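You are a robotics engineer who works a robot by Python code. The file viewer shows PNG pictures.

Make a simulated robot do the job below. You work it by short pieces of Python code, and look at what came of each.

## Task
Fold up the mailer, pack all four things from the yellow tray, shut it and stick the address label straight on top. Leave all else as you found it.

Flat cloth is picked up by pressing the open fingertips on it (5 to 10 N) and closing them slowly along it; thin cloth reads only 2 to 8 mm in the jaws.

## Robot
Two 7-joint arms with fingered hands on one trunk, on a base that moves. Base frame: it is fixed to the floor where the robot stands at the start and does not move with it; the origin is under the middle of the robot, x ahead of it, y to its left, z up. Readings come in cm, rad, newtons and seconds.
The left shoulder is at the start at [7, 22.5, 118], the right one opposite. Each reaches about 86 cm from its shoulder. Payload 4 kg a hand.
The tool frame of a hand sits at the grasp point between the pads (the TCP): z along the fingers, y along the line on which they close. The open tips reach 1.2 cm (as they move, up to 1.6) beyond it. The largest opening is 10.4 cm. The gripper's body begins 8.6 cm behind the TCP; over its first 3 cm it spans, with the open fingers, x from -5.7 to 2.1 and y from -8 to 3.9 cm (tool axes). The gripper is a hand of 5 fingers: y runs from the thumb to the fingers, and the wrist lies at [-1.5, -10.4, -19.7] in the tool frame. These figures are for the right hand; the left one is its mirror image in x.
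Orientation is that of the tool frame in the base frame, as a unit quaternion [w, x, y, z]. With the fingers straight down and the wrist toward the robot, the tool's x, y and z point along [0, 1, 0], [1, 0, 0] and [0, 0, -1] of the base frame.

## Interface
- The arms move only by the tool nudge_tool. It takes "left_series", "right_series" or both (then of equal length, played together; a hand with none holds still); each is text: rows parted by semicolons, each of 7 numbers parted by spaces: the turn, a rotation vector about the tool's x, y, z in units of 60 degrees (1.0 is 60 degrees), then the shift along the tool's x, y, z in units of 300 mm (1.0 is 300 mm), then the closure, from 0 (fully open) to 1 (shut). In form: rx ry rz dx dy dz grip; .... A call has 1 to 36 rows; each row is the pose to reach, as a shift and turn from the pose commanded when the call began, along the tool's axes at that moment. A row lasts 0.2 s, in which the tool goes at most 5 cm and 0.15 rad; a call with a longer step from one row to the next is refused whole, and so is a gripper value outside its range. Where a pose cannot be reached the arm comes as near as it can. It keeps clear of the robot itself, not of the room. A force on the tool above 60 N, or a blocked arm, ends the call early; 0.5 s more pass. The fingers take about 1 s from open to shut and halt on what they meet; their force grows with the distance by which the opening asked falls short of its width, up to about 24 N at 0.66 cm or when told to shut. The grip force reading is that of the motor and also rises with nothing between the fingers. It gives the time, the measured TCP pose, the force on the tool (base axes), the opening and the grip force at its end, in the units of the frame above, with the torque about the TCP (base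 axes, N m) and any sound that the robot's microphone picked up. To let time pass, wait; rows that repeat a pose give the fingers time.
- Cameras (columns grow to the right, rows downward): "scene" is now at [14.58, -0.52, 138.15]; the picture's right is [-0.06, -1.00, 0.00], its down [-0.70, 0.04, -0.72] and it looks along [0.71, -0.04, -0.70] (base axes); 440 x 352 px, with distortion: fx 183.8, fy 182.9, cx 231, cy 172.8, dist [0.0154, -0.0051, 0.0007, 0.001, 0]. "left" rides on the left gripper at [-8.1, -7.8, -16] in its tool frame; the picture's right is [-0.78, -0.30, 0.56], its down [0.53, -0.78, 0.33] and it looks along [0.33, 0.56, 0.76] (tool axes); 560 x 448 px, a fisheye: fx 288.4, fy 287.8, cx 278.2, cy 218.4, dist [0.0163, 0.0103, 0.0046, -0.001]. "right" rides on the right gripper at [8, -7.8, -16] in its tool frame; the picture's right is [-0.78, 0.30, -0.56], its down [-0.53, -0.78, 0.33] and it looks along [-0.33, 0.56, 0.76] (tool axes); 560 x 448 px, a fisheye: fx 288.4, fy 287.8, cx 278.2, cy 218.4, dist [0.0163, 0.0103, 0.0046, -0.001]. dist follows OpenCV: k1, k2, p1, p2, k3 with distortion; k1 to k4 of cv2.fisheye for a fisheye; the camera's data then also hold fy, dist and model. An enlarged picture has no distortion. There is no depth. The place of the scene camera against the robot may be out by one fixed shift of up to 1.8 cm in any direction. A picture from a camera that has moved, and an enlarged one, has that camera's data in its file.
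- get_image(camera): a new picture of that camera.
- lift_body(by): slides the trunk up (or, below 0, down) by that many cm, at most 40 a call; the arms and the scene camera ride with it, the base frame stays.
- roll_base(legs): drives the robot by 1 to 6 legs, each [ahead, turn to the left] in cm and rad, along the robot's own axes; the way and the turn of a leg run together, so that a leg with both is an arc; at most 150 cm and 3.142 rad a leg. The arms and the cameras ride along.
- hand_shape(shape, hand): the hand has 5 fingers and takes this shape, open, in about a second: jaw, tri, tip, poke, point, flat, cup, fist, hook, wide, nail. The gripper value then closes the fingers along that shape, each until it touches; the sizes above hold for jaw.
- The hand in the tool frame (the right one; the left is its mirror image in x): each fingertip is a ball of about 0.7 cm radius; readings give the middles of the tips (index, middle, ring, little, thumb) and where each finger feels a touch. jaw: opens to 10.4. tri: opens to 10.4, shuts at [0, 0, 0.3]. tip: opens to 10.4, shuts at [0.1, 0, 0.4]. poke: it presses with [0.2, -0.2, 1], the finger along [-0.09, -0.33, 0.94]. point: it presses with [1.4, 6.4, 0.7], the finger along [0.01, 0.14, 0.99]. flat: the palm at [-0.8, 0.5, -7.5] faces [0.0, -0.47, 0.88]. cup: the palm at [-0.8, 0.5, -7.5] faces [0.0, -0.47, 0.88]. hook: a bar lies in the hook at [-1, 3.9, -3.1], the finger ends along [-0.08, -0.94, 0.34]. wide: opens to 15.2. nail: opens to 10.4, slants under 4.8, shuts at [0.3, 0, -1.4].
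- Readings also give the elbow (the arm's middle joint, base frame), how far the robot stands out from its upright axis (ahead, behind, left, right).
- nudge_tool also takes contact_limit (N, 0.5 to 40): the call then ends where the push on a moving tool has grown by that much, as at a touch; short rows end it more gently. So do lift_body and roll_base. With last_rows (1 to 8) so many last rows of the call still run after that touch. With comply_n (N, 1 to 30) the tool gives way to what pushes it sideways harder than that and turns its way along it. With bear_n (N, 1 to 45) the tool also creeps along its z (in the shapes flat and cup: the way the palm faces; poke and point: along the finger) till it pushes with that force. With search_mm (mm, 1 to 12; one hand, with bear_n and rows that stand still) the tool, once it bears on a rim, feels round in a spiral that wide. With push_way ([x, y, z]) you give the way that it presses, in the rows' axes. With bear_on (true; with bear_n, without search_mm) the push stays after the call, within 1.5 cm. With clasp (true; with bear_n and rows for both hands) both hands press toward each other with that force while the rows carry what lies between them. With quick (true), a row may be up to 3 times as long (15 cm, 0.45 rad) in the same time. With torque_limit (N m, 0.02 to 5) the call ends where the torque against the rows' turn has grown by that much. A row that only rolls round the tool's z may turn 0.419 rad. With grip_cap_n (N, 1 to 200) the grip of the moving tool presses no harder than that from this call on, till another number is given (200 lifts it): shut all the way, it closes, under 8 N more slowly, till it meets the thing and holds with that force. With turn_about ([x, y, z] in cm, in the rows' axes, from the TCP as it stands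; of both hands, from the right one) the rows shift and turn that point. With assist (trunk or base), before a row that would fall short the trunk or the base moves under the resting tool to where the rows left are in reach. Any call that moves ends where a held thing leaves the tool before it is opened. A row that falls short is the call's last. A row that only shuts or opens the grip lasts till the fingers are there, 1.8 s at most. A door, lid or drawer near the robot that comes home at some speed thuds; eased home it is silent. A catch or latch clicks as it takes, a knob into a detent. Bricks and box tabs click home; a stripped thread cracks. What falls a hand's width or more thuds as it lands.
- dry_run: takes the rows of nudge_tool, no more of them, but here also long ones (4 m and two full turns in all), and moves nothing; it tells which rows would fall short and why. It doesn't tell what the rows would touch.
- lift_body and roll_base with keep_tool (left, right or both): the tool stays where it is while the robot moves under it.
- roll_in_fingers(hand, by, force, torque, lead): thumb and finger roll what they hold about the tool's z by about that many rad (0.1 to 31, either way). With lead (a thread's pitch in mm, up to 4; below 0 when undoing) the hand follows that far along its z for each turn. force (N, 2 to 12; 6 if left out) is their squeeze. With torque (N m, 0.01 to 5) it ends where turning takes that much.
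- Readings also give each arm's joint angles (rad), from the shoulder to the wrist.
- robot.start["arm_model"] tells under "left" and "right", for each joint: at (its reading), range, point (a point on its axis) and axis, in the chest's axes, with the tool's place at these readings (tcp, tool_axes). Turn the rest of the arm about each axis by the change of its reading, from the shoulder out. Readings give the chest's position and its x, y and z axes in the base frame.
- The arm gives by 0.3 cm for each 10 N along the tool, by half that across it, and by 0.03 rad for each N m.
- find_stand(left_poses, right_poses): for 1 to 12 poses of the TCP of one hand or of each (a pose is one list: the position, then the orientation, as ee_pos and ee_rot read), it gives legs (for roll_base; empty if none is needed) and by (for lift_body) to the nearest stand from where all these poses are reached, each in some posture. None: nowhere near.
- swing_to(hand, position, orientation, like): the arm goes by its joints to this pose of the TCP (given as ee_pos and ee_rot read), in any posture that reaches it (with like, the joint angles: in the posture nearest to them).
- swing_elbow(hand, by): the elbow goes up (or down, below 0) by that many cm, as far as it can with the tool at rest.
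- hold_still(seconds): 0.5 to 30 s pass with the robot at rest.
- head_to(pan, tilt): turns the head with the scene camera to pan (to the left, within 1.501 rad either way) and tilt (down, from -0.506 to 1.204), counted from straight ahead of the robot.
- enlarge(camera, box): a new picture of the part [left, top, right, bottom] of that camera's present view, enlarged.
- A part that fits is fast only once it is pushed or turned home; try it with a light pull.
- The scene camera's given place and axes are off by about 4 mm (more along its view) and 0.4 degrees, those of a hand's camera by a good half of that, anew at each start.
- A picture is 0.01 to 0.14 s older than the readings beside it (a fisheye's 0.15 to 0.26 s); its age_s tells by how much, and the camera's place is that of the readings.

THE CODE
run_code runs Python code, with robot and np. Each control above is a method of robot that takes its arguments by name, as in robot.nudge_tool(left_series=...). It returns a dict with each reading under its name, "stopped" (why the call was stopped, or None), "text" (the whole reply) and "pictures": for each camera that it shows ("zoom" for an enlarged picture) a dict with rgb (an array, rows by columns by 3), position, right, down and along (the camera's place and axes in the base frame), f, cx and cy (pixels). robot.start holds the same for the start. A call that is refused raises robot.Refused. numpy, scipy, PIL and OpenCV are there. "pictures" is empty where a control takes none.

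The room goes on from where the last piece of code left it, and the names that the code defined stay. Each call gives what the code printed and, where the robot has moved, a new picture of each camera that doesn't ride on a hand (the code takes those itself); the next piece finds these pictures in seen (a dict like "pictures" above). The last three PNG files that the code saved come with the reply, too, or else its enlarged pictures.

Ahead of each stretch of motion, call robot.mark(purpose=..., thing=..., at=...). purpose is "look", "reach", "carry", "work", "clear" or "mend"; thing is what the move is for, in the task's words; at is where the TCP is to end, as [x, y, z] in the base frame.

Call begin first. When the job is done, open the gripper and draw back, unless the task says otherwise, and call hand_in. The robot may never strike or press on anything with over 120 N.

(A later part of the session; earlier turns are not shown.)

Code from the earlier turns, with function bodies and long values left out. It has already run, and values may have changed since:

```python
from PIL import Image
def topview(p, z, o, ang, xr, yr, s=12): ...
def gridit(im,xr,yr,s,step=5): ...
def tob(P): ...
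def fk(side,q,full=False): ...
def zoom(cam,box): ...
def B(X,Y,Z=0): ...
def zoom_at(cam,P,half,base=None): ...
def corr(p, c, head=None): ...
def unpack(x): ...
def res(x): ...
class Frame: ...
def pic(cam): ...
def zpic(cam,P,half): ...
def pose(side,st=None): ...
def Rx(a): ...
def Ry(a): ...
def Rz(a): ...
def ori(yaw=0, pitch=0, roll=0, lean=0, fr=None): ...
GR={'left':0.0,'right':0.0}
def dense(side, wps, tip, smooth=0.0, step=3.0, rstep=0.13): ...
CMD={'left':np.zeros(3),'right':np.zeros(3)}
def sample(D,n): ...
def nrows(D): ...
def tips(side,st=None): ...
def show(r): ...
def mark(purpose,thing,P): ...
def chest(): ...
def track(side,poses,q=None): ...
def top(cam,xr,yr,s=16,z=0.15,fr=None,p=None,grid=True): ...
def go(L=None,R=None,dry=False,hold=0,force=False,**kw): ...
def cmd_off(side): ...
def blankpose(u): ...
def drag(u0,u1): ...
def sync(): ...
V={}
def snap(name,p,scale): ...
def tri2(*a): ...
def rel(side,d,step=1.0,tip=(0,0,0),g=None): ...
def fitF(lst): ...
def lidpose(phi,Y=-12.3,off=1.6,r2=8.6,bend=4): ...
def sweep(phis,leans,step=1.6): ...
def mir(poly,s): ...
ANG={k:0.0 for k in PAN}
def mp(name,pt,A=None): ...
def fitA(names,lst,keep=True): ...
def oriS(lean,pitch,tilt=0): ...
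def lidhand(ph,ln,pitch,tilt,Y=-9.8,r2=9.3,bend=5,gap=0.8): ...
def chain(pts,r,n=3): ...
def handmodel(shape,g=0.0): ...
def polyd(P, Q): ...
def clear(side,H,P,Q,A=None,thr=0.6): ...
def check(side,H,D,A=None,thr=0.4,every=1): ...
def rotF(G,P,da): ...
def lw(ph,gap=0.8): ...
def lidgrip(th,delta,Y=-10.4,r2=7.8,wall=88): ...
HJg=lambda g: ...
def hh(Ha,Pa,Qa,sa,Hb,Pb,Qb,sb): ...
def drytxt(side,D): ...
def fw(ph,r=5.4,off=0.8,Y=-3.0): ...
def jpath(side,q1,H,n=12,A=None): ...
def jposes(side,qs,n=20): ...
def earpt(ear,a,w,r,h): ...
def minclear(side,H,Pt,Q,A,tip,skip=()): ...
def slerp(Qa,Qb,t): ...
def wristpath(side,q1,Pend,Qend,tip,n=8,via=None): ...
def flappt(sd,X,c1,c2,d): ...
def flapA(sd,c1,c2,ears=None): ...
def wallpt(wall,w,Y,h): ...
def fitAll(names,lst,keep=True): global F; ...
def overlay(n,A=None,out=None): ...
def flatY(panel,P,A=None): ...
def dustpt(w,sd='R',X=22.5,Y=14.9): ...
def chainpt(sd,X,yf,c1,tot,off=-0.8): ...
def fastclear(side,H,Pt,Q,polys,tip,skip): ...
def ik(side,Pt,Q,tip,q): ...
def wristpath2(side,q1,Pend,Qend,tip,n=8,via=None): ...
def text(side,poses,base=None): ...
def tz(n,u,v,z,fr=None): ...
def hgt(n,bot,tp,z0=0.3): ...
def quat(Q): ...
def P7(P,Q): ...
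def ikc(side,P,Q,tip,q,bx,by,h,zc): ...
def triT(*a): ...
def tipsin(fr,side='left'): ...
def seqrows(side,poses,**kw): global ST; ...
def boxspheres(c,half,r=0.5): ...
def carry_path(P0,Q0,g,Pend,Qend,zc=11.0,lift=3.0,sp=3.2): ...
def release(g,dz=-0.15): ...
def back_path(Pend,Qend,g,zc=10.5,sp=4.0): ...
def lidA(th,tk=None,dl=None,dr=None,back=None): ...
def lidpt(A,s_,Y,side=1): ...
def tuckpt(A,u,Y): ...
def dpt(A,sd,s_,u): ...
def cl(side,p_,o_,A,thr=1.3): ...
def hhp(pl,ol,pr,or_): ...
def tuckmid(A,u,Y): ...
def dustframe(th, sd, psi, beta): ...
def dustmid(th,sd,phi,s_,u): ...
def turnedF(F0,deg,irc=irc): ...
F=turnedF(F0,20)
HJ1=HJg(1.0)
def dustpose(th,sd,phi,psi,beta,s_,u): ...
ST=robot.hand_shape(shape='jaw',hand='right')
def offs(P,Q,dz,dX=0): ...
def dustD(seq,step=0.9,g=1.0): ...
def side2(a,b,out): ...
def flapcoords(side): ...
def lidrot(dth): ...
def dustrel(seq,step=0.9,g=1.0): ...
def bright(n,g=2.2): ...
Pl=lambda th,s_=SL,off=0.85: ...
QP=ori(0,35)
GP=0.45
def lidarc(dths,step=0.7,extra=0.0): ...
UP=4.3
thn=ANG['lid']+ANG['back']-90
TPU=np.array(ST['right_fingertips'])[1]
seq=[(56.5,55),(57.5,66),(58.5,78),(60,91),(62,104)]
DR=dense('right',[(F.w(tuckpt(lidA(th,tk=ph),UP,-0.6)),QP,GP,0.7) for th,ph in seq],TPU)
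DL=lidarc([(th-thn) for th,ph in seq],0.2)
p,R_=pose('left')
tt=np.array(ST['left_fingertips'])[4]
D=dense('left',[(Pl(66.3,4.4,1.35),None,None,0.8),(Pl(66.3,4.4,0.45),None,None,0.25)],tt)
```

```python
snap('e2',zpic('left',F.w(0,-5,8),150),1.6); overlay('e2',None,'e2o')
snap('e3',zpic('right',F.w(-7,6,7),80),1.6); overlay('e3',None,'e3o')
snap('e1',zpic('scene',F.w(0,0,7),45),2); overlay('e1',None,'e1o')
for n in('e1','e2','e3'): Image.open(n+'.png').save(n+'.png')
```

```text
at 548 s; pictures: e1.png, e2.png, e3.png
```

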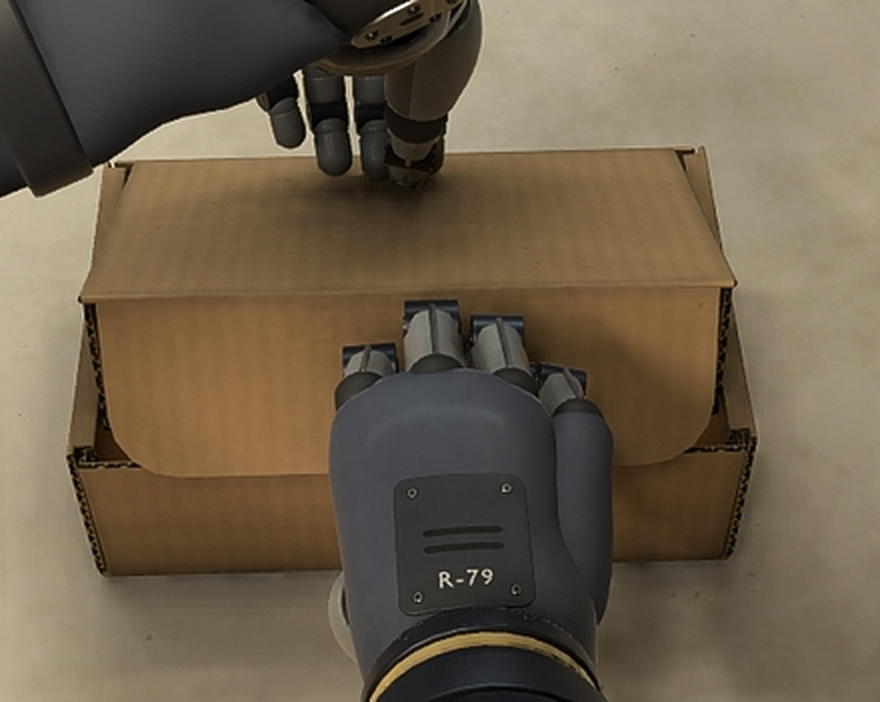

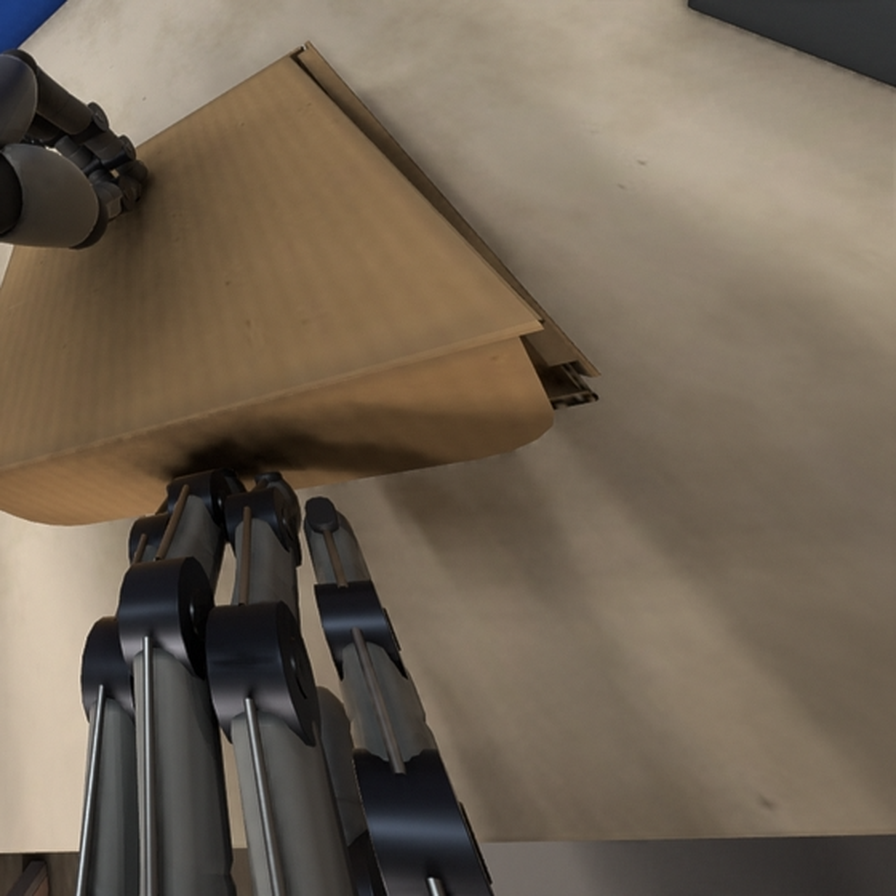

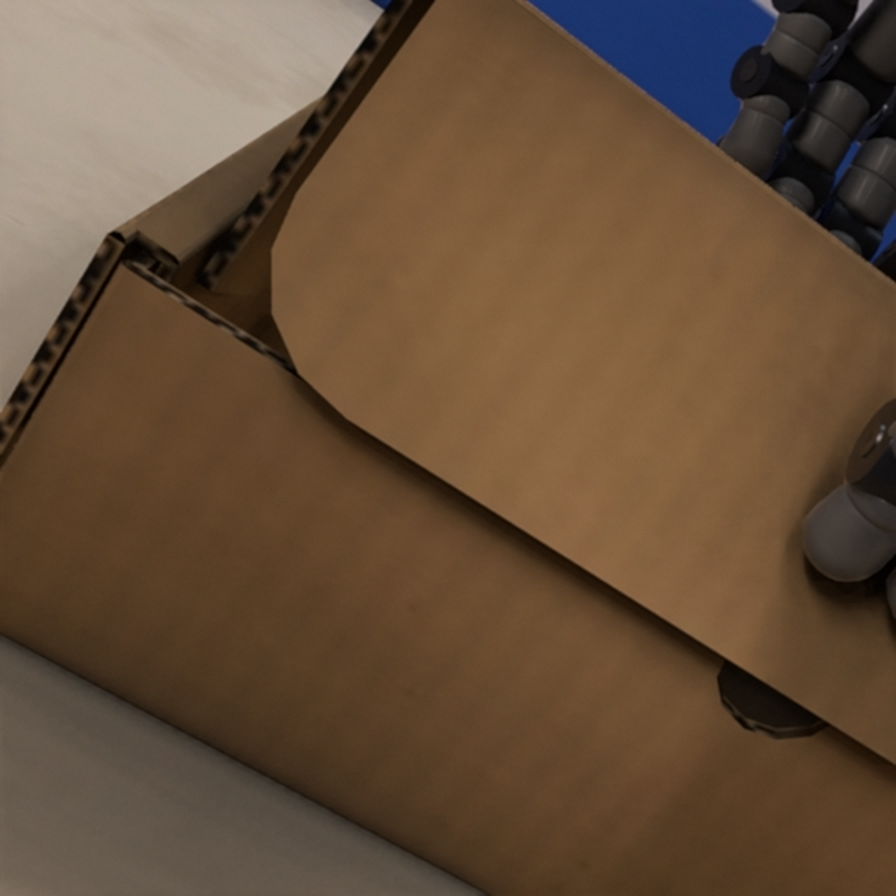

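```python
fitAll(['lid','tuck'],[('e1',80,298,'lid',(28.9,10.6,-0.15)),('e1',735,283,'lid',(28.9,-10.6,-0.15)),('e1',107,162,'back',(14.25,11.4)),('e1',703,148,'back',(14.25,-11.4)),('e1',104,575,'floor',(-7.65,11.3)),('e1',727,558,'floor',(-7.65,-11.3)),('e1',78,464,'front',(-14.25,11.25)),('e1',746,448,'front',(-14.25,-11.25)),('e1',160,475,'tuck',(34.9,8.1,-0.15)),('e1',660,463,'tuck',(34.9,-8.1,-0.15)),('e2',543,328,'lid',(28.9,-10.6,-0.15)),('e2',598,400,'front',(-14.25,-11.25)),('e2',308,42,'back',(14.25,-11.4)),('e3',124,264,'front',(-14.25,11.25)),('e3',349,420,'tuck',(34.9,8.1,-0.15))])
thn=ANG['lid']+ANG['back']-90; print(thn,mp('tuck',(34.9,0,-0.15),ANG),mp('front',(-14.25,0,-0.15),ANG),tipsin(F,'right')[:2],tipsin(F,'left')[4])
CMD['left']=np.zeros(3); CMD['right']=np.zeros(3)
nrm=np.array([np.cos(np.radians(64)),0,np.sin(np.radians(64))])
mark('mend','tuck flap of the mailer',pose('right')[0]+F.R@np.array([1.45,0,1.45]))
go(L=rel('left',nrm*0.24,0.05),R=rel('right',[0.42,0,1.45],0.3),hold=2)
snap('e4',zpic('right',F.w(-7.9,2,7),35),1.4)
snap('e5',zpic('left',F.w(-7.9,-6.5,7),45),1.4)
side2('e4','e5','hands0'); bright('hands0',1.6)
```

```text
shift [ 0.48  0.04 -0.79] T [18.83 -8.13  0.  ] -6.05 {'lid': 69.2, 'tuck': 85.8} res [ -4.  -1.   5.  -1.   5.  -3.  -7.  -1.   5.   4.  -5.   5.   1.   4.  -0.   4.  12.   2.  -5.   2.   8. -11.   3.  -1.  -5.   1.   8.   3. -18.
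 -11.]
67.50016435453912 [-8.57  0.    6.94] [-8.16  0.    6.85] [[-8.23  1.08  9.69]
 [-8.08 -0.63  9.78]] [ 3.69 -0.18  9.93]
t 550.9 stopped: None
  left tcp [ 3.89  0.01 10.04] idx [ 4.48 -0.57  9.76] thumb [3.8  0.09 9.99] F [ 0.01 -0.71  1.2 ] w 0.0 gf 10.1 q [1.208, 0.253, -1.257, 1.508, 0.518, -1.48, 1.185] elb [-20.88  29.09  24.03]
  right tcp [-10.94   0.18   9.59] idx [-7.83  0.88 11.29] thumb [-13.68   0.14   7.28] F [-2.38 -0.49  1.4 ] w 5.74 gf 0.0 q [0.843, 0.368, -1.457, 2.168, -0.368, -1.689, 1.374] elb [-29.64 -32.09  13.85]
  * left_mean force : [0.62, 0.16, 1.08]
  * right_mean force : [-2.78, -0.8, 1.83]
  * right_touch : [[0.9, 3.83, 1.24], None, None, None, None]
  * left joints allow a turn about the tool's z of : [2.269, -1.571]
  * right joints allow a turn about the tool's z of : [0.873, -1.92]
at 551 s; pictures: scene, e4.png, e5.png, hands0.png
```

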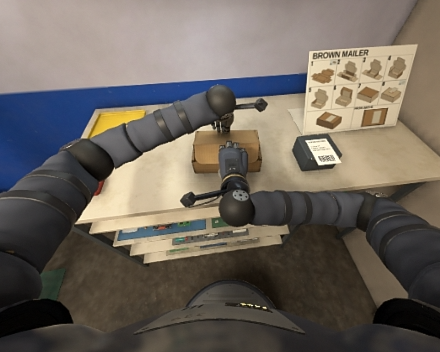

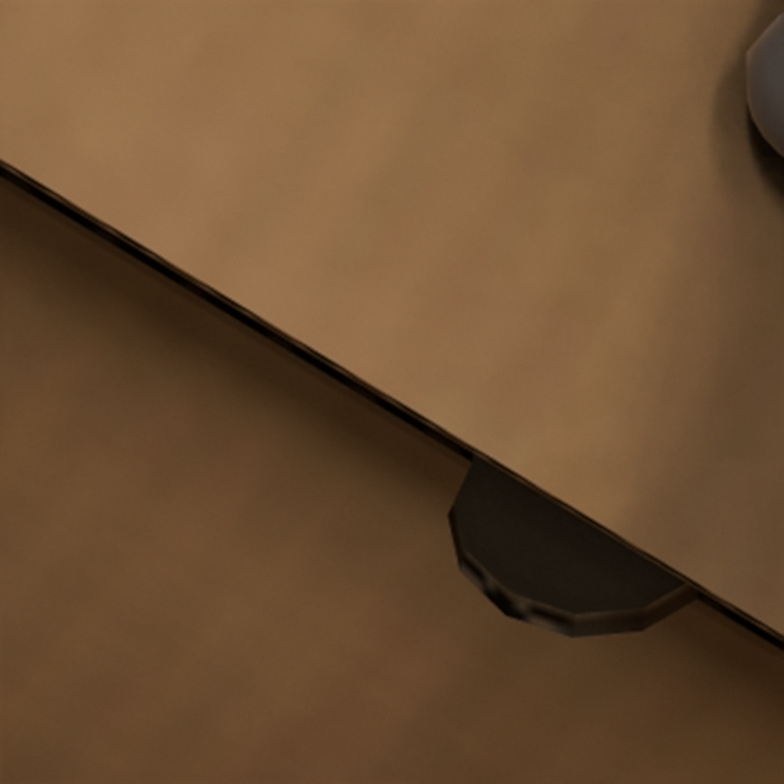

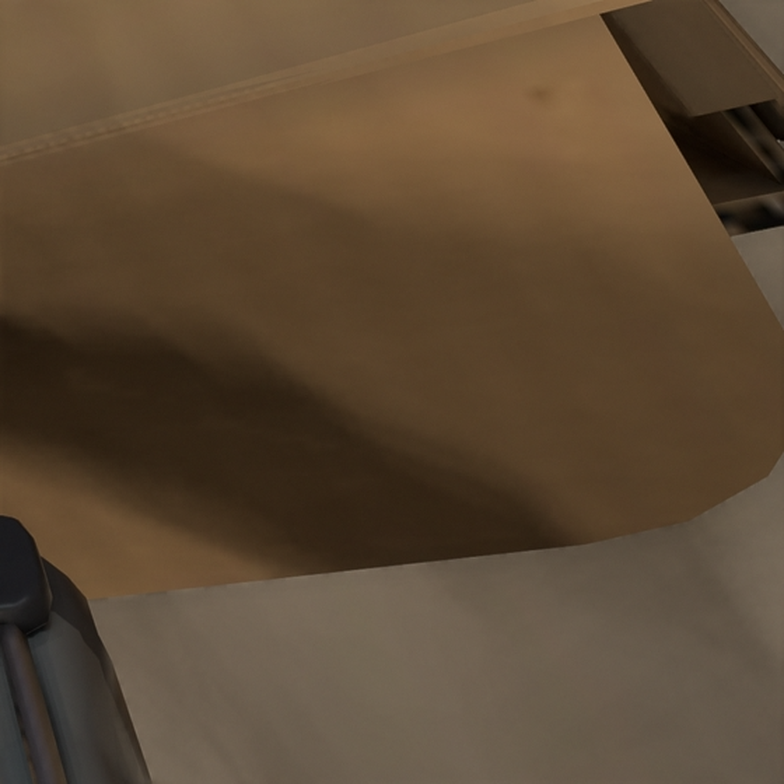

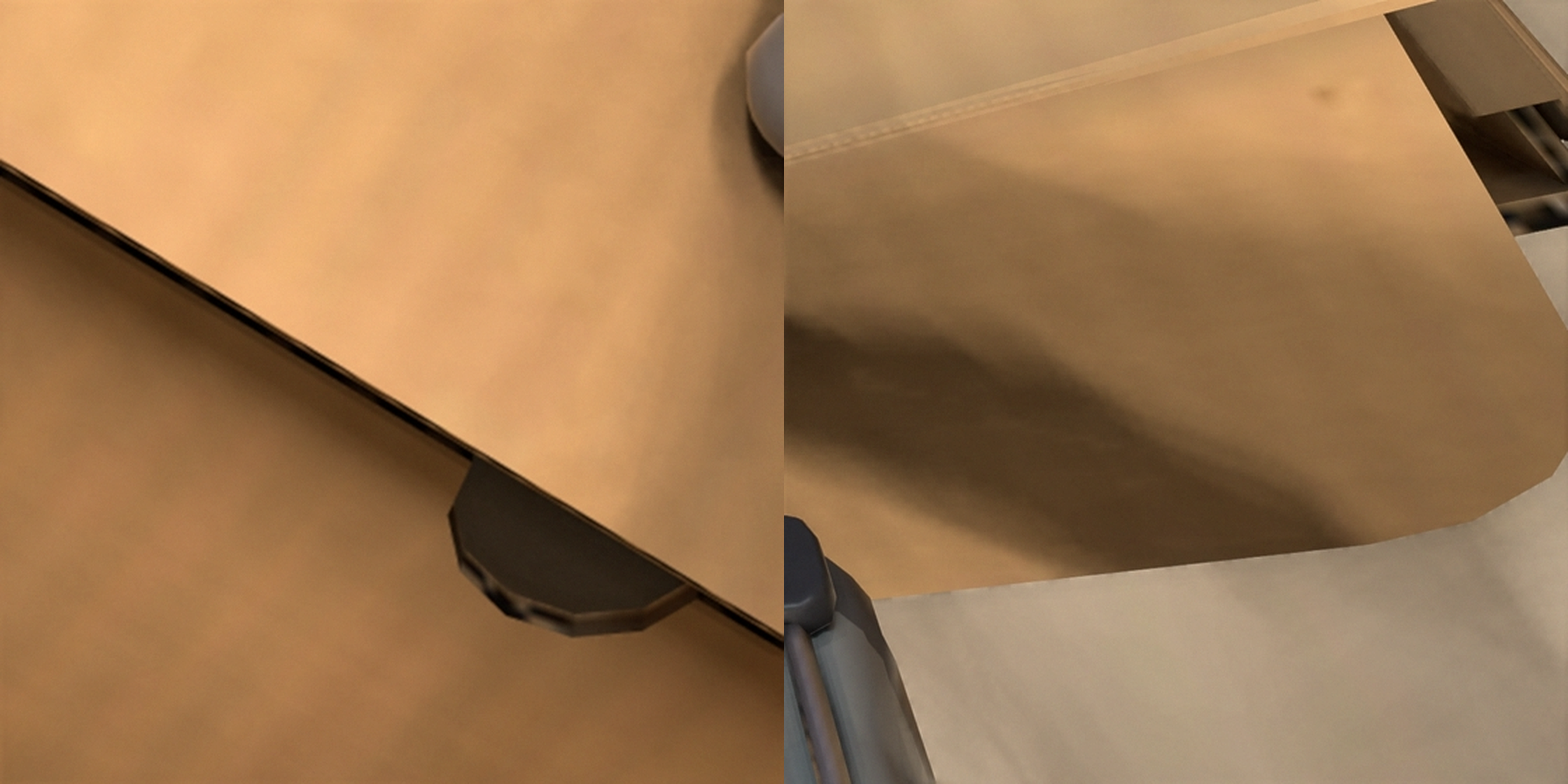

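```python
snap('e1',zpic('scene',F.w(0,0,7),45),2); overlay('e1',None,'e1o')
snap('e3',zpic('right',F.w(-7,6,8),95),1.6); overlay('e3',None,'e3o')
for n in('e1','e3'): Image.open(n+'.png').save(n+'.png')
```

```text
at 551 s; pictures: e3o.png, e1.png, e3.png
```

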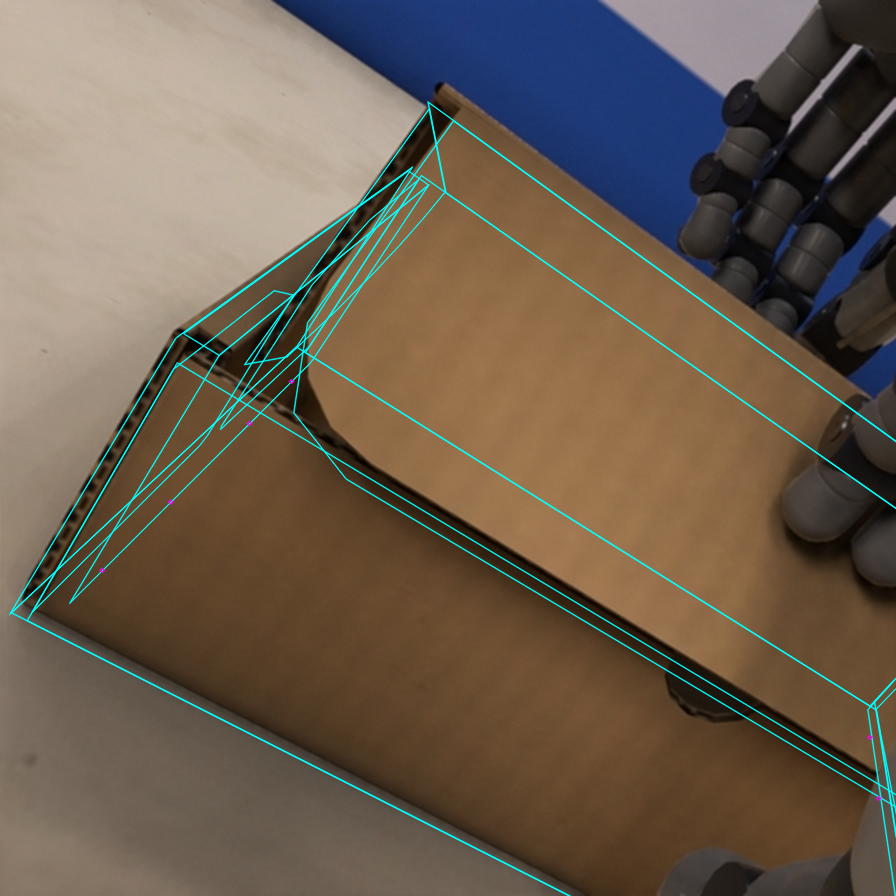

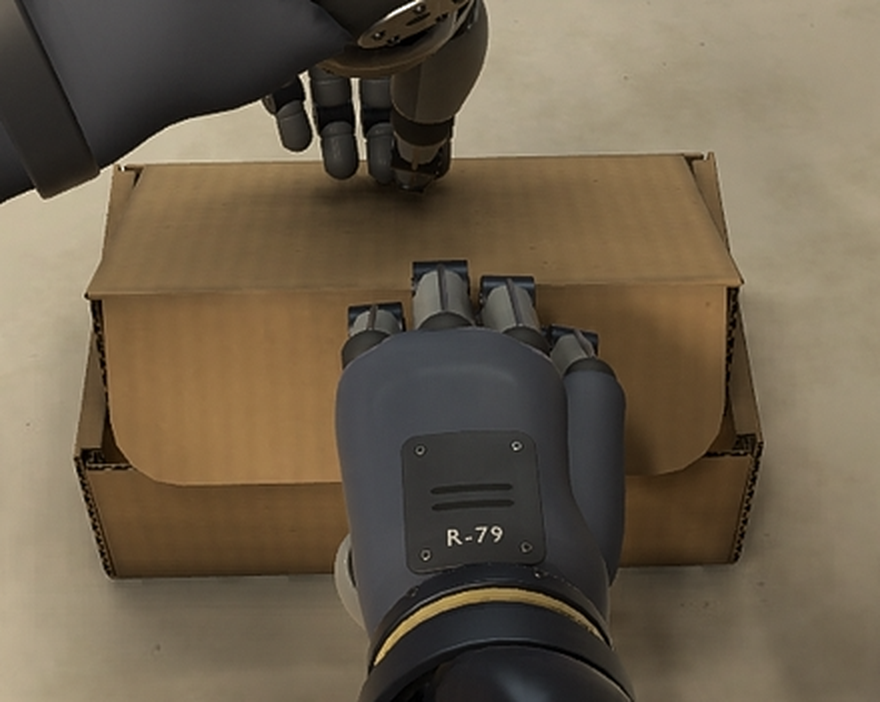

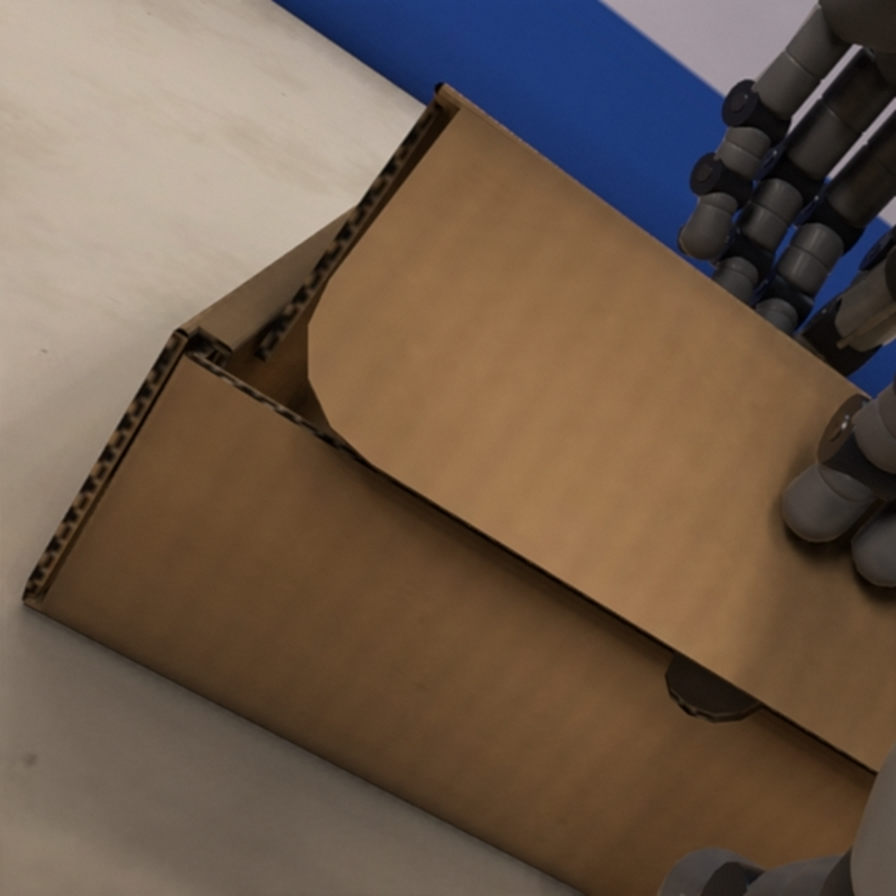

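```python
fitAll(['lid','tuck'],[('e1',86,294,'lid',(28.9,10.6,-0.15)),('e1',744,282,'lid',(28.9,-10.6,-0.15)),('e1',116,166,'back',(14.25,11.4)),('e1',712,153,'back',(14.25,-11.4)),('e1',113,577,'floor',(-7.65,11.3)),('e1',735,563,'floor',(-7.65,-11.3)),('e1',86,466,'front',(-14.25,11.25)),('e1',754,453,'front',(-14.25,-11.25)),('e1',166,484,'tuck',(34.9,8.1,-0.15)),('e1',668,473,'tuck',(34.9,-8.1,-0.15)),('e3',186,352,'front',(-14.25,11.25)),('e3',376,469,'tuck',(34.9,8.1,-0.15)),('e3',440,86,'lid',(28.8,10.6,-0.1)),('e3',34,606,'floor',(-7.65,11.3))])
thn=ANG['lid']+ANG['back']-90; print(thn,mp('tuck',(34.9,0,-0.15),ANG),mp('front',(-14.25,0,-0.15),ANG),tipsin(F,'right')[:2],tipsin(F,'left')[4])
for g in(0.45,0.3):
  H=HJg(g); tth=np.array([0,-5.85+5.05*g,0.25])
  for pit in(20,30):
    for rr,yr,rl,yl in[(0,-3,0,3),(20,-1,-25,0),(25,-1.5,-30,0.5)]:
      Q=ori(0,pit,rr); QL_=ori(0,5,rl); out=[]
      PL_=Pl(61,4.2,1.1)+F.R[:,1]*yl-QL_@np.array([0,-0.3,0.3])
      for th,ph in[(61,50),(61,75),(61,100),(69,100)]:
        A=lidA(th,tk=ph); P=F.w(tuckpt(A,4.5,yr))-Q@tth
        out.append((hh(HJ1,PL_,QL_,'left',H,P,Q,'right')[0],[c for c in clear('right',H,P,Q,A,0.5) if c[:2]!=('thumb','tuck') or c[2]<-0.35]))
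      print(g,pit,rr,yr,rl,yl,F.b(P+Q@[-1.5,-10.4,-19.7]).round(0),F.b(PL_+QL_@[1.5,-10.4,-19.7]).round(0),out)
```

```text
shift [ 0.42 -0.07 -0.05] T [19.23 -8.24  0.  ] -6.1 {'lid': 68.8, 'tuck': 72.6} res [  1.  -0.   6.  -3.   8.  -4.  -6.  -4.   7.   3.  -4.   1.   5.   2.   1.  -1.  11.   2.   3.   0.   6.   4. -18. -13.  -4.  -1.   2.   7.]
67.04552921997964 [-9.73  0.    7.89] [-8.16  0.    6.85] [[-8.25  0.94 11.29]
 [-8.09 -0.76 11.39]] [3.39 0.16 9.99]
0.45 20 0 -3 0 3 [-21.  -4.  24.] [-7.  5. 29.] [(0.6, []), (1.9, [('idx', 'lid', 0.4), ('mid', 'lid', 0.4)]), (2.7, [('idx', 'lid', -0.0), ('mid', 'lid', -0.1), ('ring', 'lid', 0.2)]), (4.2, [('idx', 'lid', -0.8), ('mid', 'lid', -0.8), ('ring', 'lid', -0.5), ('thumb', 'front', 0.3)])]
0.45 20 20 -1 -25 0 [-20.  -9.  23.] [-7. 10. 26.] [(3.0, []), (3.4, [('mid', 'lid', 0.1), ('ring', 'lid', 0.0)]), (2.3, [('idx', 'lid', 0.1), ('mid', 'lid', -0.3), ('ring', 'lid', -0.4), ('lit', 'lid', 0.2)]), (3.0, [('idx', 'lid', -0.6), ('mid', 'lid', -0.7), ('ring', 'lid', -0.8), ('lit', 'lid', -0.5), ('thumb', 'front', 0.3)])]
0.45 20 25 -1.5 -30 0.5 [-20. -11.  22.] [-7. 12. 26.] [(4.9, []), (4.1, [('mid', 'lid', 0.1), ('ring', 'lid', -0.1), ('lit', 'lid', 0.4)]), (3.1, [('idx', 'lid', 0.1), ('mid', 'lid', -0.4), ('ring', 'lid', -0.6), ('lit', 'lid', -0.1)]), (3.4, [('idx', 'lid', -0.6), ('mid', 'lid', -0.8), ('ring', 'lid', -0.8), ('lit', 'lid', -0.8), ('thumb', 'front', 0.3)])]
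0.45 30 0 -3 0 3 [-23.  -4.  22.] [-7.  5. 29.] [(1.6, []), (2.4, []), (3.0, []), (4.7, [('idx', 'lid', 0.1), ('mid', 'lid', 0.1), ('ring', 'lid', 0.3), ('thumb', 'front', 0.3)])]
0.45 30 20 -1 -25 0 [-23.  -9.  20.] [-7. 10. 26.] [(3.5, []), (3.8, []), (2.6, [('mid', 'lid', 0.5), ('ring', 'lid', 0.4)]), (3.3, [('idx', 'lid', 0.3), ('mid', 'lid', -0.2), ('ring', 'lid', -0.3), ('lit', 'lid', 0.3), ('thumb', 'front', 0.3)])]
0.45 30 25 -1.5 -30 0.5 [-22. -11.  19.] [-7. 12. 26.] [(5.4, []), (4.7, []), (3.5, [('mid', 'lid', 0.4), ('ring', 'lid', 0.3)]), (3.8, [('idx', 'lid', 0.3), ('mid', 'lid', -0.2), ('ring', 'lid', -0.4), ('lit', 'lid', 0.1), ('thumb', 'front', 0.3)])]
0.3 20 0 -3 0 3 [-20.  -5.  24.] [-7.  5. 29.] [(0.0, []), (1.5, []), (2.3, []), (3.8, [('idx', 'lid', 0.3), ('mid', 'lid', 0.2), ('thumb', 'front', 0.3)])]
0.3 20 20 -1 -25 0 [-19.  -9.  23.] [-7. 10. 26.] [(2.6, []), (2.1, []), (1.1, []), (1.6, [('idx', 'lid', 0.4), ('mid', 'lid', -0.1), ('ring', 'lid', -0.2), ('thumb', 'front', 0.3)])]
0.3 20 25 -1.5 -30 0.5 [-19. -11.  22.] [-7. 12. 26.] [(3.9, []), (3.1, []), (2.1, []), (2.1, [('idx', 'lid', 0.5), ('mid', 'lid', -0.2), ('ring', 'lid', -0.4), ('lit', 'lid', 0.2), ('thumb', 'front', 0.3)])]
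0.3 30 0 -3 0 3 [-23.  -4.  22.] [-7.  5. 29.] [(0.8, []), (1.7, []), (2.4, []), (4.2, [('thumb', 'front', 0.3)])]
0.3 30 20 -1 -25 0 [-22.  -9.  21.] [-7. 10. 26.] [(2.9, []), (2.7, []), (1.5, []), (2.0, [('thumb', 'front', 0.3)])]
0.3 30 25 -1.5 -30 0.5 [-21. -11.  20.] [-7. 12. 26.] [(4.6, []), (3.8, []), (2.7, []), (2.7, [('thumb', 'front', 0.3)])]
at 551 s; pictures: none, as the robot has not moved
```

```python
ANG.update(lidA(66,tk=73))
CMD['left']=np.zeros(3); CMD['right']=np.zeros(3)
tt=np.array(ST['left_fingertips'])[4]
DL=dense('left',[(Pl(60,3.6,1.5),None,None,0.5),(Pl(58,1.2,1.6),None,None,0.6)],tt,smooth=0.3)
DR=dense('right',[(F.w(-9.3,-0.6,12.3),None,None,0.5),(F.w(mp('tuck',(28.7+4.8,-0.6,-1.1),lidA(55,tk=53))),None,None,0.6)],TPU,smooth=0.3)
print(F.b(DL[0][-1]),F.b(DR[0][-1]))
mark('mend','lid of the mailer',DR[0][-1]-QP@TPU)
go(L=DL,R=DR,hold=3)
snap('e1',zpic('scene',F.w(0,0,7),45),2); overlay('e1',lidA(60,tk=52),'e1o')
snap('e3',zpic('right',F.w(-7,6,9),95),1.6); overlay('e3',lidA(60,tk=52),'e3o')
for n in('e1','e3','e3o'): Image.open(n+'.png').save(n+'.png')
```

```text
[7.53 0.   8.87] [-9.04 -0.6  14.73]
t 554.2 stopped: None
  left tcp [ 7.72 -0.07  8.92] idx [ 8.31 -0.64  8.64] thumb [7.63 0.02 8.87] F [ 0.03 -1.31 -0.2 ] w 0.0 gf 10.5 q [1.22, 0.19, -1.246, 1.304, 0.52, -1.363, 1.105] elb [-21.05  27.12  24.02]
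  right tcp [-12.14   0.53  12.73] idx [-9.02  1.22 14.41] thumb [-14.89   0.48  10.44] F [-0.34 -0.26  0.4 ] w 5.72 gf 0.1 q [0.88, 0.337, -1.417, 2.231, -0.319, -1.773, 1.318] elb [-29.15 -31.44  14.79]
  * left_mean force : [-0.09, -0.19, 0.14]
  * right_mean force : [0.1, -0.11, 0.04]
  * left joints allow a turn about the tool's z of : [1.745, -1.222]
  * right joints allow a turn about the tool's z of : [0.873, -5.236]
at 554 s; pictures: scene, e1.png, e3.png, e3o.png
```

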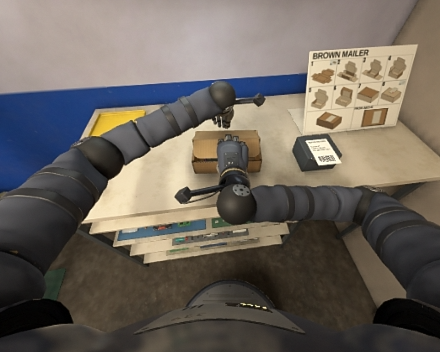

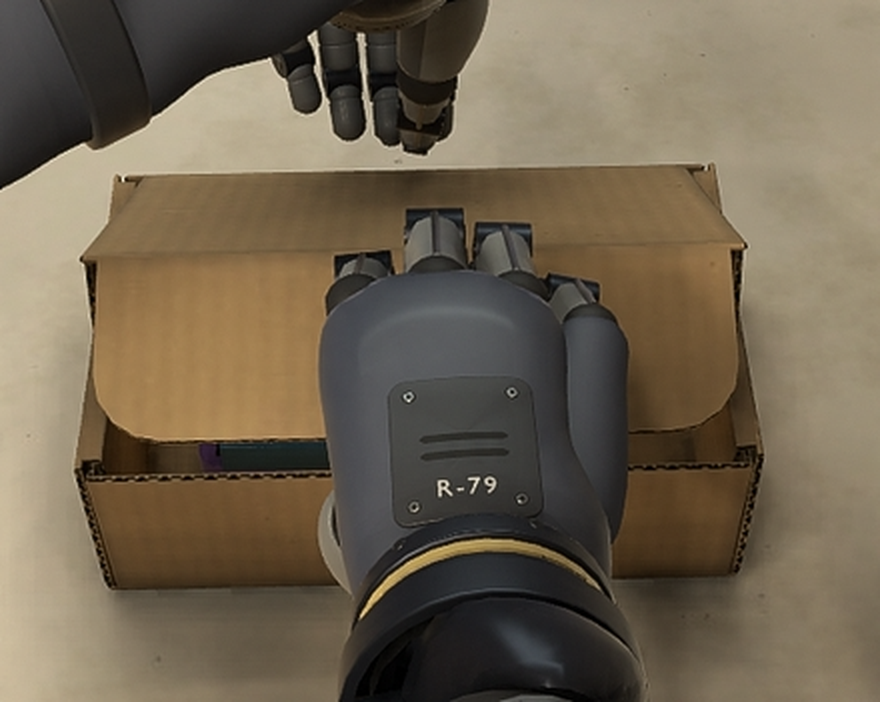

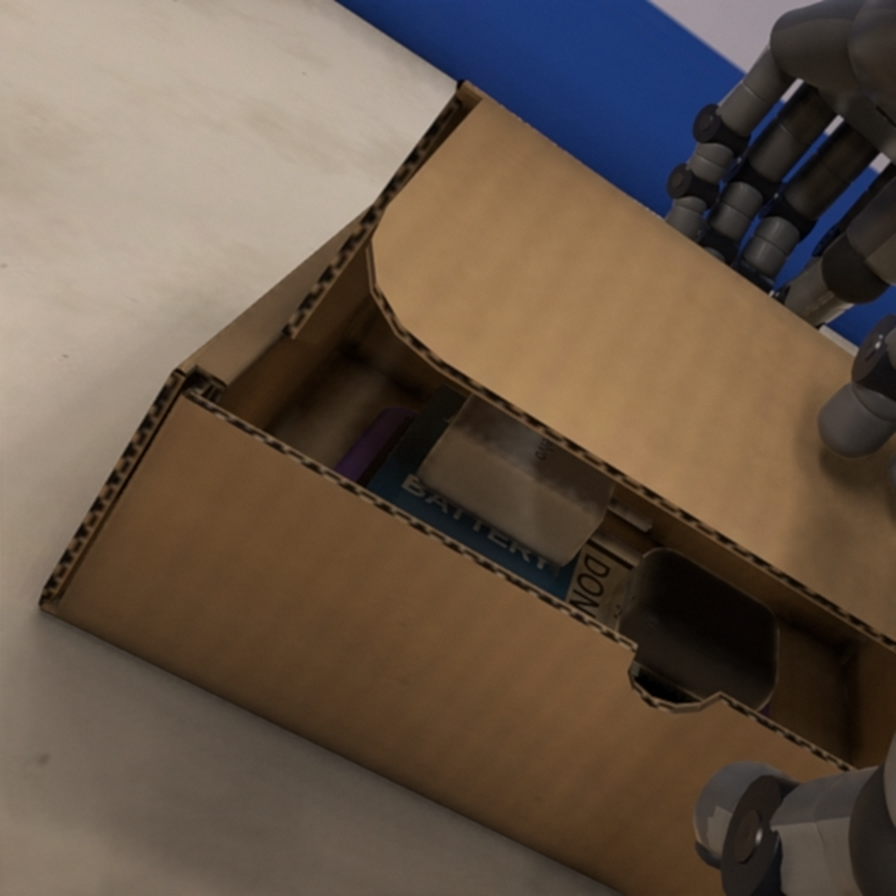

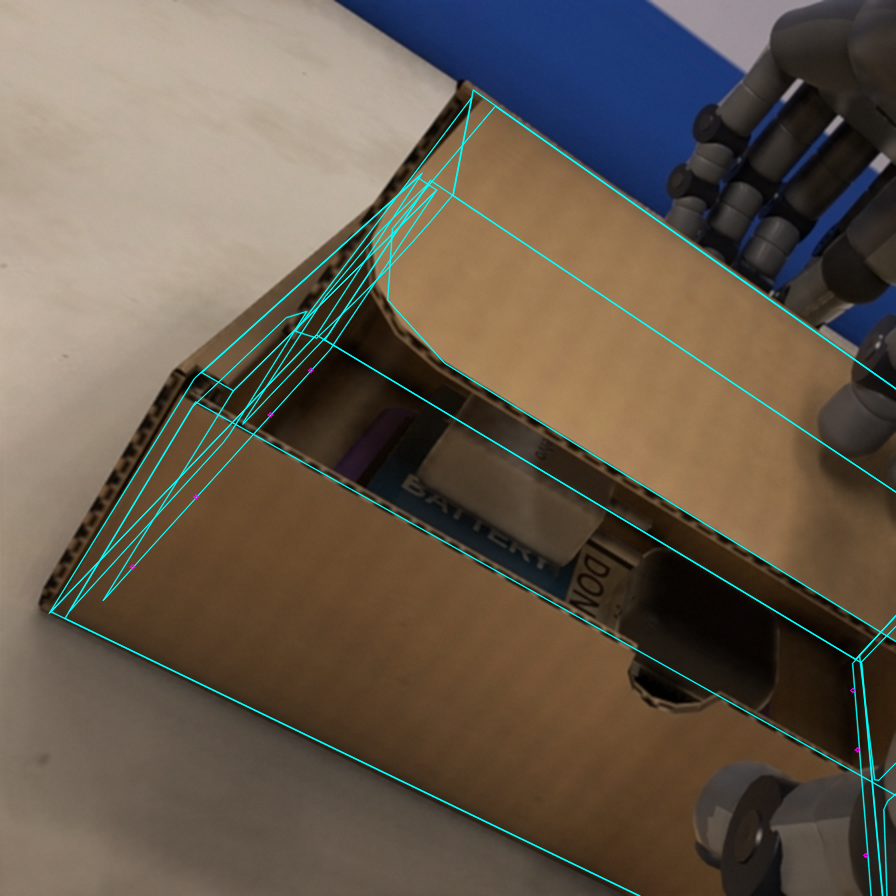

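```python
fitAll(['lid','tuck'],[('e1',81,259,'lid',(28.9,10.6,-0.15)),('e1',747,246,'lid',(28.9,-10.6,-0.15)),('e1',116,177,'back',(14.25,11.4)),('e1',712,164,'back',(14.25,-11.4)),('e1',112,589,'floor',(-7.65,11.3)),('e1',735,574,'floor',(-7.65,-11.3)),('e1',86,478,'front',(-14.25,11.25)),('e1',754,464,'front',(-14.25,-11.25)),('e1',155,439,'tuck',(34.9,8.1,-0.15)),('e1',680,428,'tuck',(34.9,-8.1,-0.15)),('e3',188,396,'front',(-14.25,11.25)),('e3',442,362,'tuck',(34.9,8.1,-0.15)),('e3',461,82,'lid',(28.8,10.6,-0.1)),('e3',54,613,'floor',(-7.65,11.3))])
thn=ANG['lid']+ANG['back']-90; print(thn)
tt=np.array(ST['left_fingertips'])[4]
D=dense('left',[(Pl(thn,1.7,1.4),None,None,0.5),(Pl(thn,1.7,0.6),None,None,0.2)],tt)
mark('work','hold the mailer at its hinge',D[0][-1])
go(L=D,contact_limit=8,hold=2); print(tipsin(F,'left'))
```

```text
shift [ 0.    0.08 -0.14] T [19.24 -8.17  0.  ] -6.24 {'lid': 62.5, 'tuck': 49.8} res [-1. -3.  4. -4.  7. -5. -7. -3.  6.  2. -6.  2.  2.  2. -1.  0.  1.  1.  4. -0.  3.  2. -9. -6. -2.  3.  0.  5.]
60.81986194821937
t 556.2 stopped: None
  left tcp [ 6.66 -0.17  8.57] idx [ 7.45 -0.7   8.27] thumb [ 6.68 -0.04  8.48] F [2.53 0.08 6.2 ] w 0.0 gf 10.0 q [1.203, 0.209, -1.248, 1.36, 0.503, -1.384, 1.129] elb [-21.18  27.35  23.58]
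  right tcp [-12.17   0.41  12.74] idx [-9.05  1.12 14.42] thumb [-14.93   0.36  10.45] F [ 0.69 -0.09  0.  ] w 5.72 gf 0.1 q [0.88, 0.337, -1.417, 2.231, -0.319, -1.773, 1.318] elb [-29.07 -31.59  14.79]
  * left_mean force : [2.22, 0.55, 6.2]
  * right_mean force : [-0.13, -0.27, -0.31]
  * left joints allow a turn about the tool's z of : [1.92, -1.222]
[[ 7.45 -0.7   8.27]
 [ 7.16  0.93  8.31]
 [ 7.04  2.56  8.6 ]
 [ 6.93  4.14  9.81]
 [ 6.68 -0.04  8.48]]
at 556 s; pictures: scene
```

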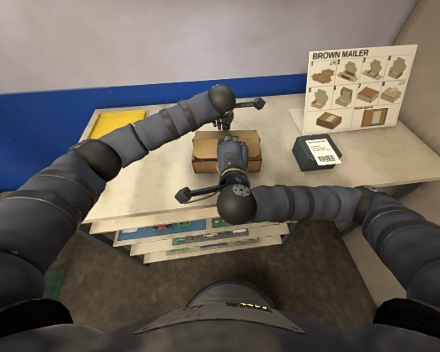

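```python
seq=[(52,5.0),(64,4.9),(76,4.75),(88,4.55),(102,4.3)]
CMD['right']=np.zeros(3)
DR=dense('right',[(F.w(mp('tuck',(28.7+u,-0.5,-0.95),lidA(60.5,tk=ph))),QP,GP,0.6) for ph,u in seq],TPU)
mark('work','fold the tuck flap in behind the front wall',DR[0][-1]-QP@TPU)
go(R=DR,contact_limit=11,hold=2)
ANG.update(lidA(61,tk=100))
snap('e1',zpic('scene',F.w(0,0,7),45),2); overlay('e1',None,'e1o')
snap('e3',zpic('right',F.w(-7,6,8),95),1.6); overlay('e3',None,'e3o')
snap('e5',zpic('left',F.w(-7.5,-6.5,7),50),1.4)
for n in('e1o','e3o','e5'): Image.open(n+'.png').save(n+'.png')
```

```text
t 559.5 stopped: None
  left tcp [ 6.61 -0.15  8.55] idx [ 7.34 -0.8   8.13] thumb [ 6.63 -0.02  8.46] F [ 2.4  -0.91  3.7 ] w 0.0 gf 10.1 q [1.203, 0.209, -1.248, 1.36, 0.503, -1.384, 1.129] elb [-21.25  27.55  23.53]
  right tcp [-10.47   0.78   8.74] idx [-7.39  1.47 10.36] thumb [-13.22   0.72   6.44] F [-3.64  0.67  2.4 ] w 5.66 gf 0.1 q [0.845, 0.361, -1.463, 2.122, -0.368, -1.653, 1.391] elb [-30.1  -32.23  14.1 ]
  * left_mean force : [3.08, -0.44, 4.72]
  * right_mean force : [-4.06, 0.11, 1.46]
  * right_touch : [[0.24, 3.75, 1.11], [-1.26, 4.07, 0.75], None, None, None]
  * right joints allow a turn about the tool's z of : [1.047, -1.92]
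at 559 s; pictures: scene, e1o.png, e3o.png, e5.png
```

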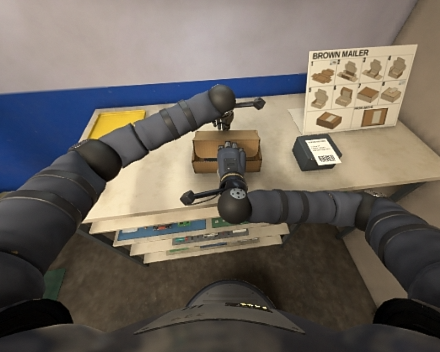

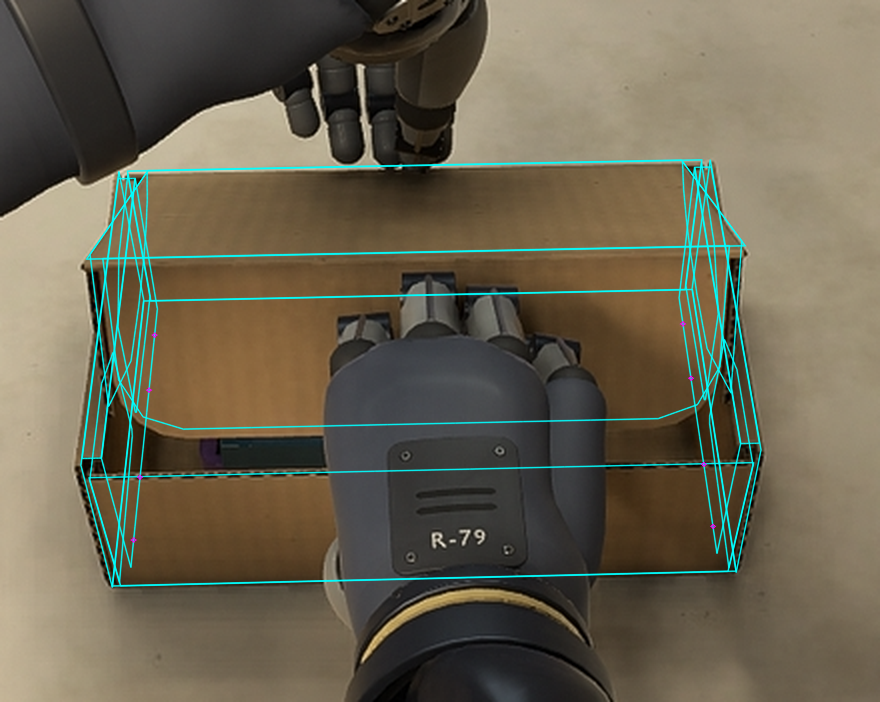

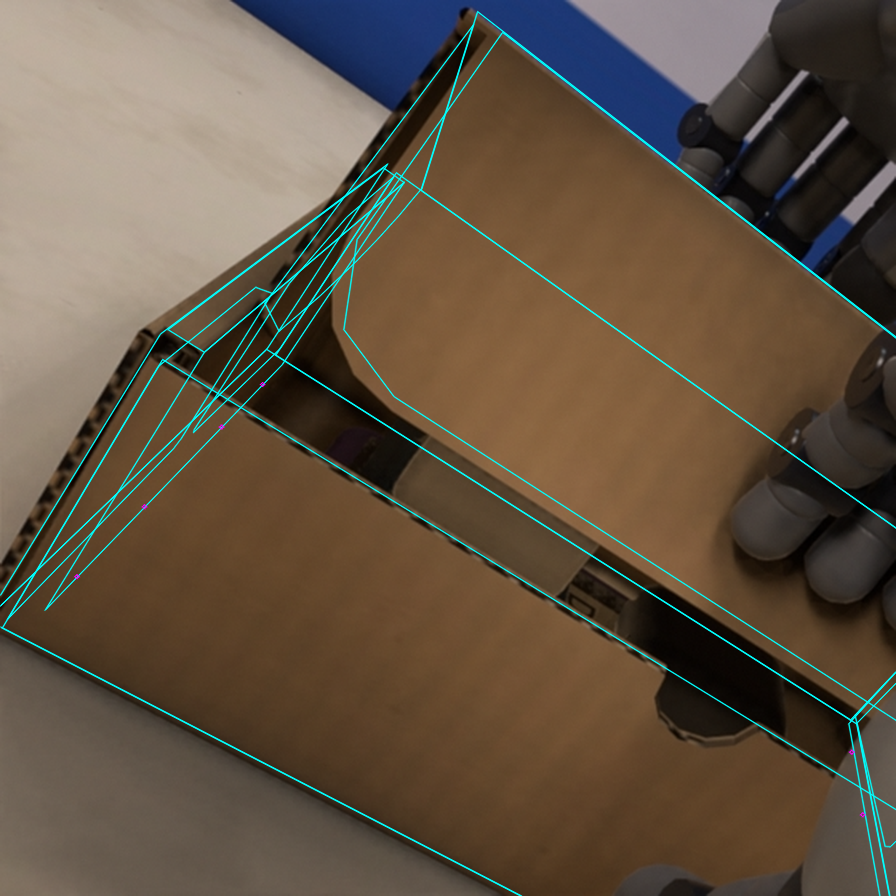

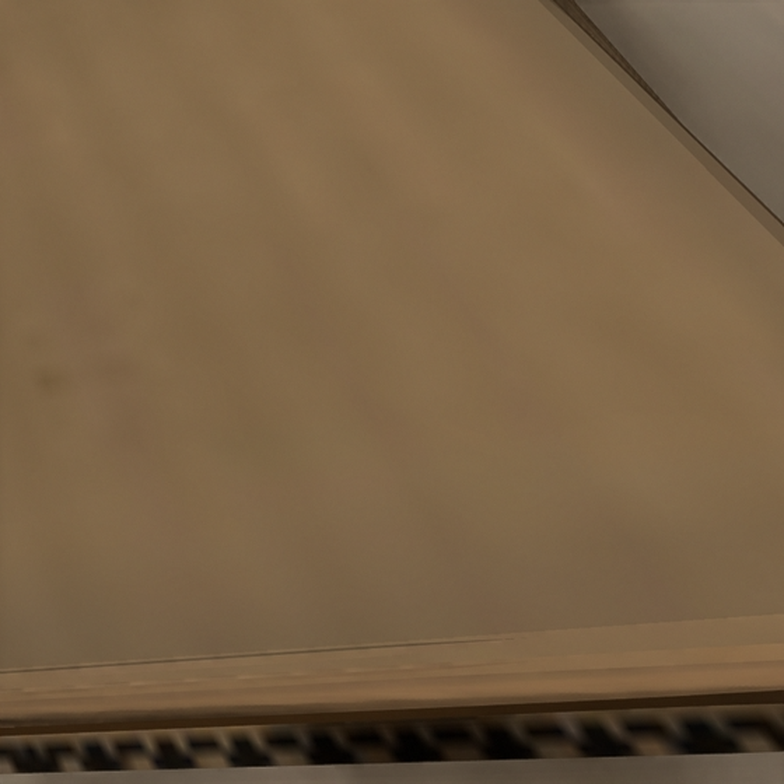

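```python
def both(Lp,Rp,**kw):
    global ST
    for s in CMD: CMD[s]=np.zeros(3)
    ST=robot.nudge_tool(left_series=text('left',Lp),right_series=text('right',Rp),**kw); GR['left']=Lp[-1][2]; GR['right']=Rp[-1][2]; show(ST); return ST
key=np.array([(61,1.7,102,4.3),(61.2,2.4,102,4.3),(61.6,3.1,102,4.3),(62.5,3.7,102,4.28),(64,4.0,102,4.15),(65.5,4.1,101.5,4.0),(67,4.1,101,3.9),(68.5,4.1,100,3.75),(70,4.1,99,3.6),(71,4.1,98,3.5)])
pL,RL=pose('left'); pR,RR=pose('right')
fL=lambda k: Pl(k[0],k[1],0.6); fR=lambda k: F.w(mp('tuck',(28.7+k[3],-0.5,-0.95),lidA(k[0],tk=k[2])))
Lp=[(pL+fL(k)-fL(key[0]),RL,1.0) for k in key[1:]]; Rp=[(pR+fR(k)-fR(key[0]),RR,GP) for k in key[1:]]
print(F.b(Rp[-1][0]+RR@TPU),F.b(Lp[-1][0]))
mark('work','shut the lid with the tuck inside',Lp[-1][0])
both(Lp+[Lp[-1]]*2,Rp+[Rp[-1]]*2,contact_limit=10)
ANG.update(lidA(70,tk=96))
snap('e1',zpic('scene',F.w(0,0,7),45),2); overlay('e1',None,'e1o')
snap('e3',zpic('right',F.w(-7,6,8),95),1.6); overlay('e3',None,'e3o')
for n in('e1','e3'): Image.open(n+'.png').save(n+'.png')
```

```text
[-7.71 -0.25  8.73] [ 4.12 -0.15  9.1 ]
t 562.0 stopped: None
  left tcp [ 4.33 -0.18  9.32] idx [ 5.06 -0.83  8.9 ] thumb [ 4.36 -0.11  9.31] F [4.08 0.38 6.7 ] w 0.0 gf 9.8 q [1.201, 0.243, -1.262, 1.473, 0.503, -1.45, 1.183] elb [-21.58  28.65  23.29]
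  right tcp [-10.8    0.62   6.9 ] idx [-7.54  1.33  8.6 ] thumb [-13.55   0.57   4.59] F [-4.52  1.69  1.5 ] w 5.67 gf 0.1 q [0.812, 0.367, -1.489, 2.101, -0.414, -1.635, 1.419] elb [-30.86 -32.05  13.32]
  * left_mean force : [4.01, 1.02, 6.45]
  * right_mean force : [-4.63, -0.37, 1.31]
  * right_touch : [[0.31, 3.84, 1.03], [-1.16, 5.27, -0.22], None, None, None]
  * left joints allow a turn about the tool's z of : [2.094, -1.396]
  * right joints allow a turn about the tool's z of : [1.047, -1.92]
at 562 s; pictures: scene, e3o.png, e1.png, e3.png
```

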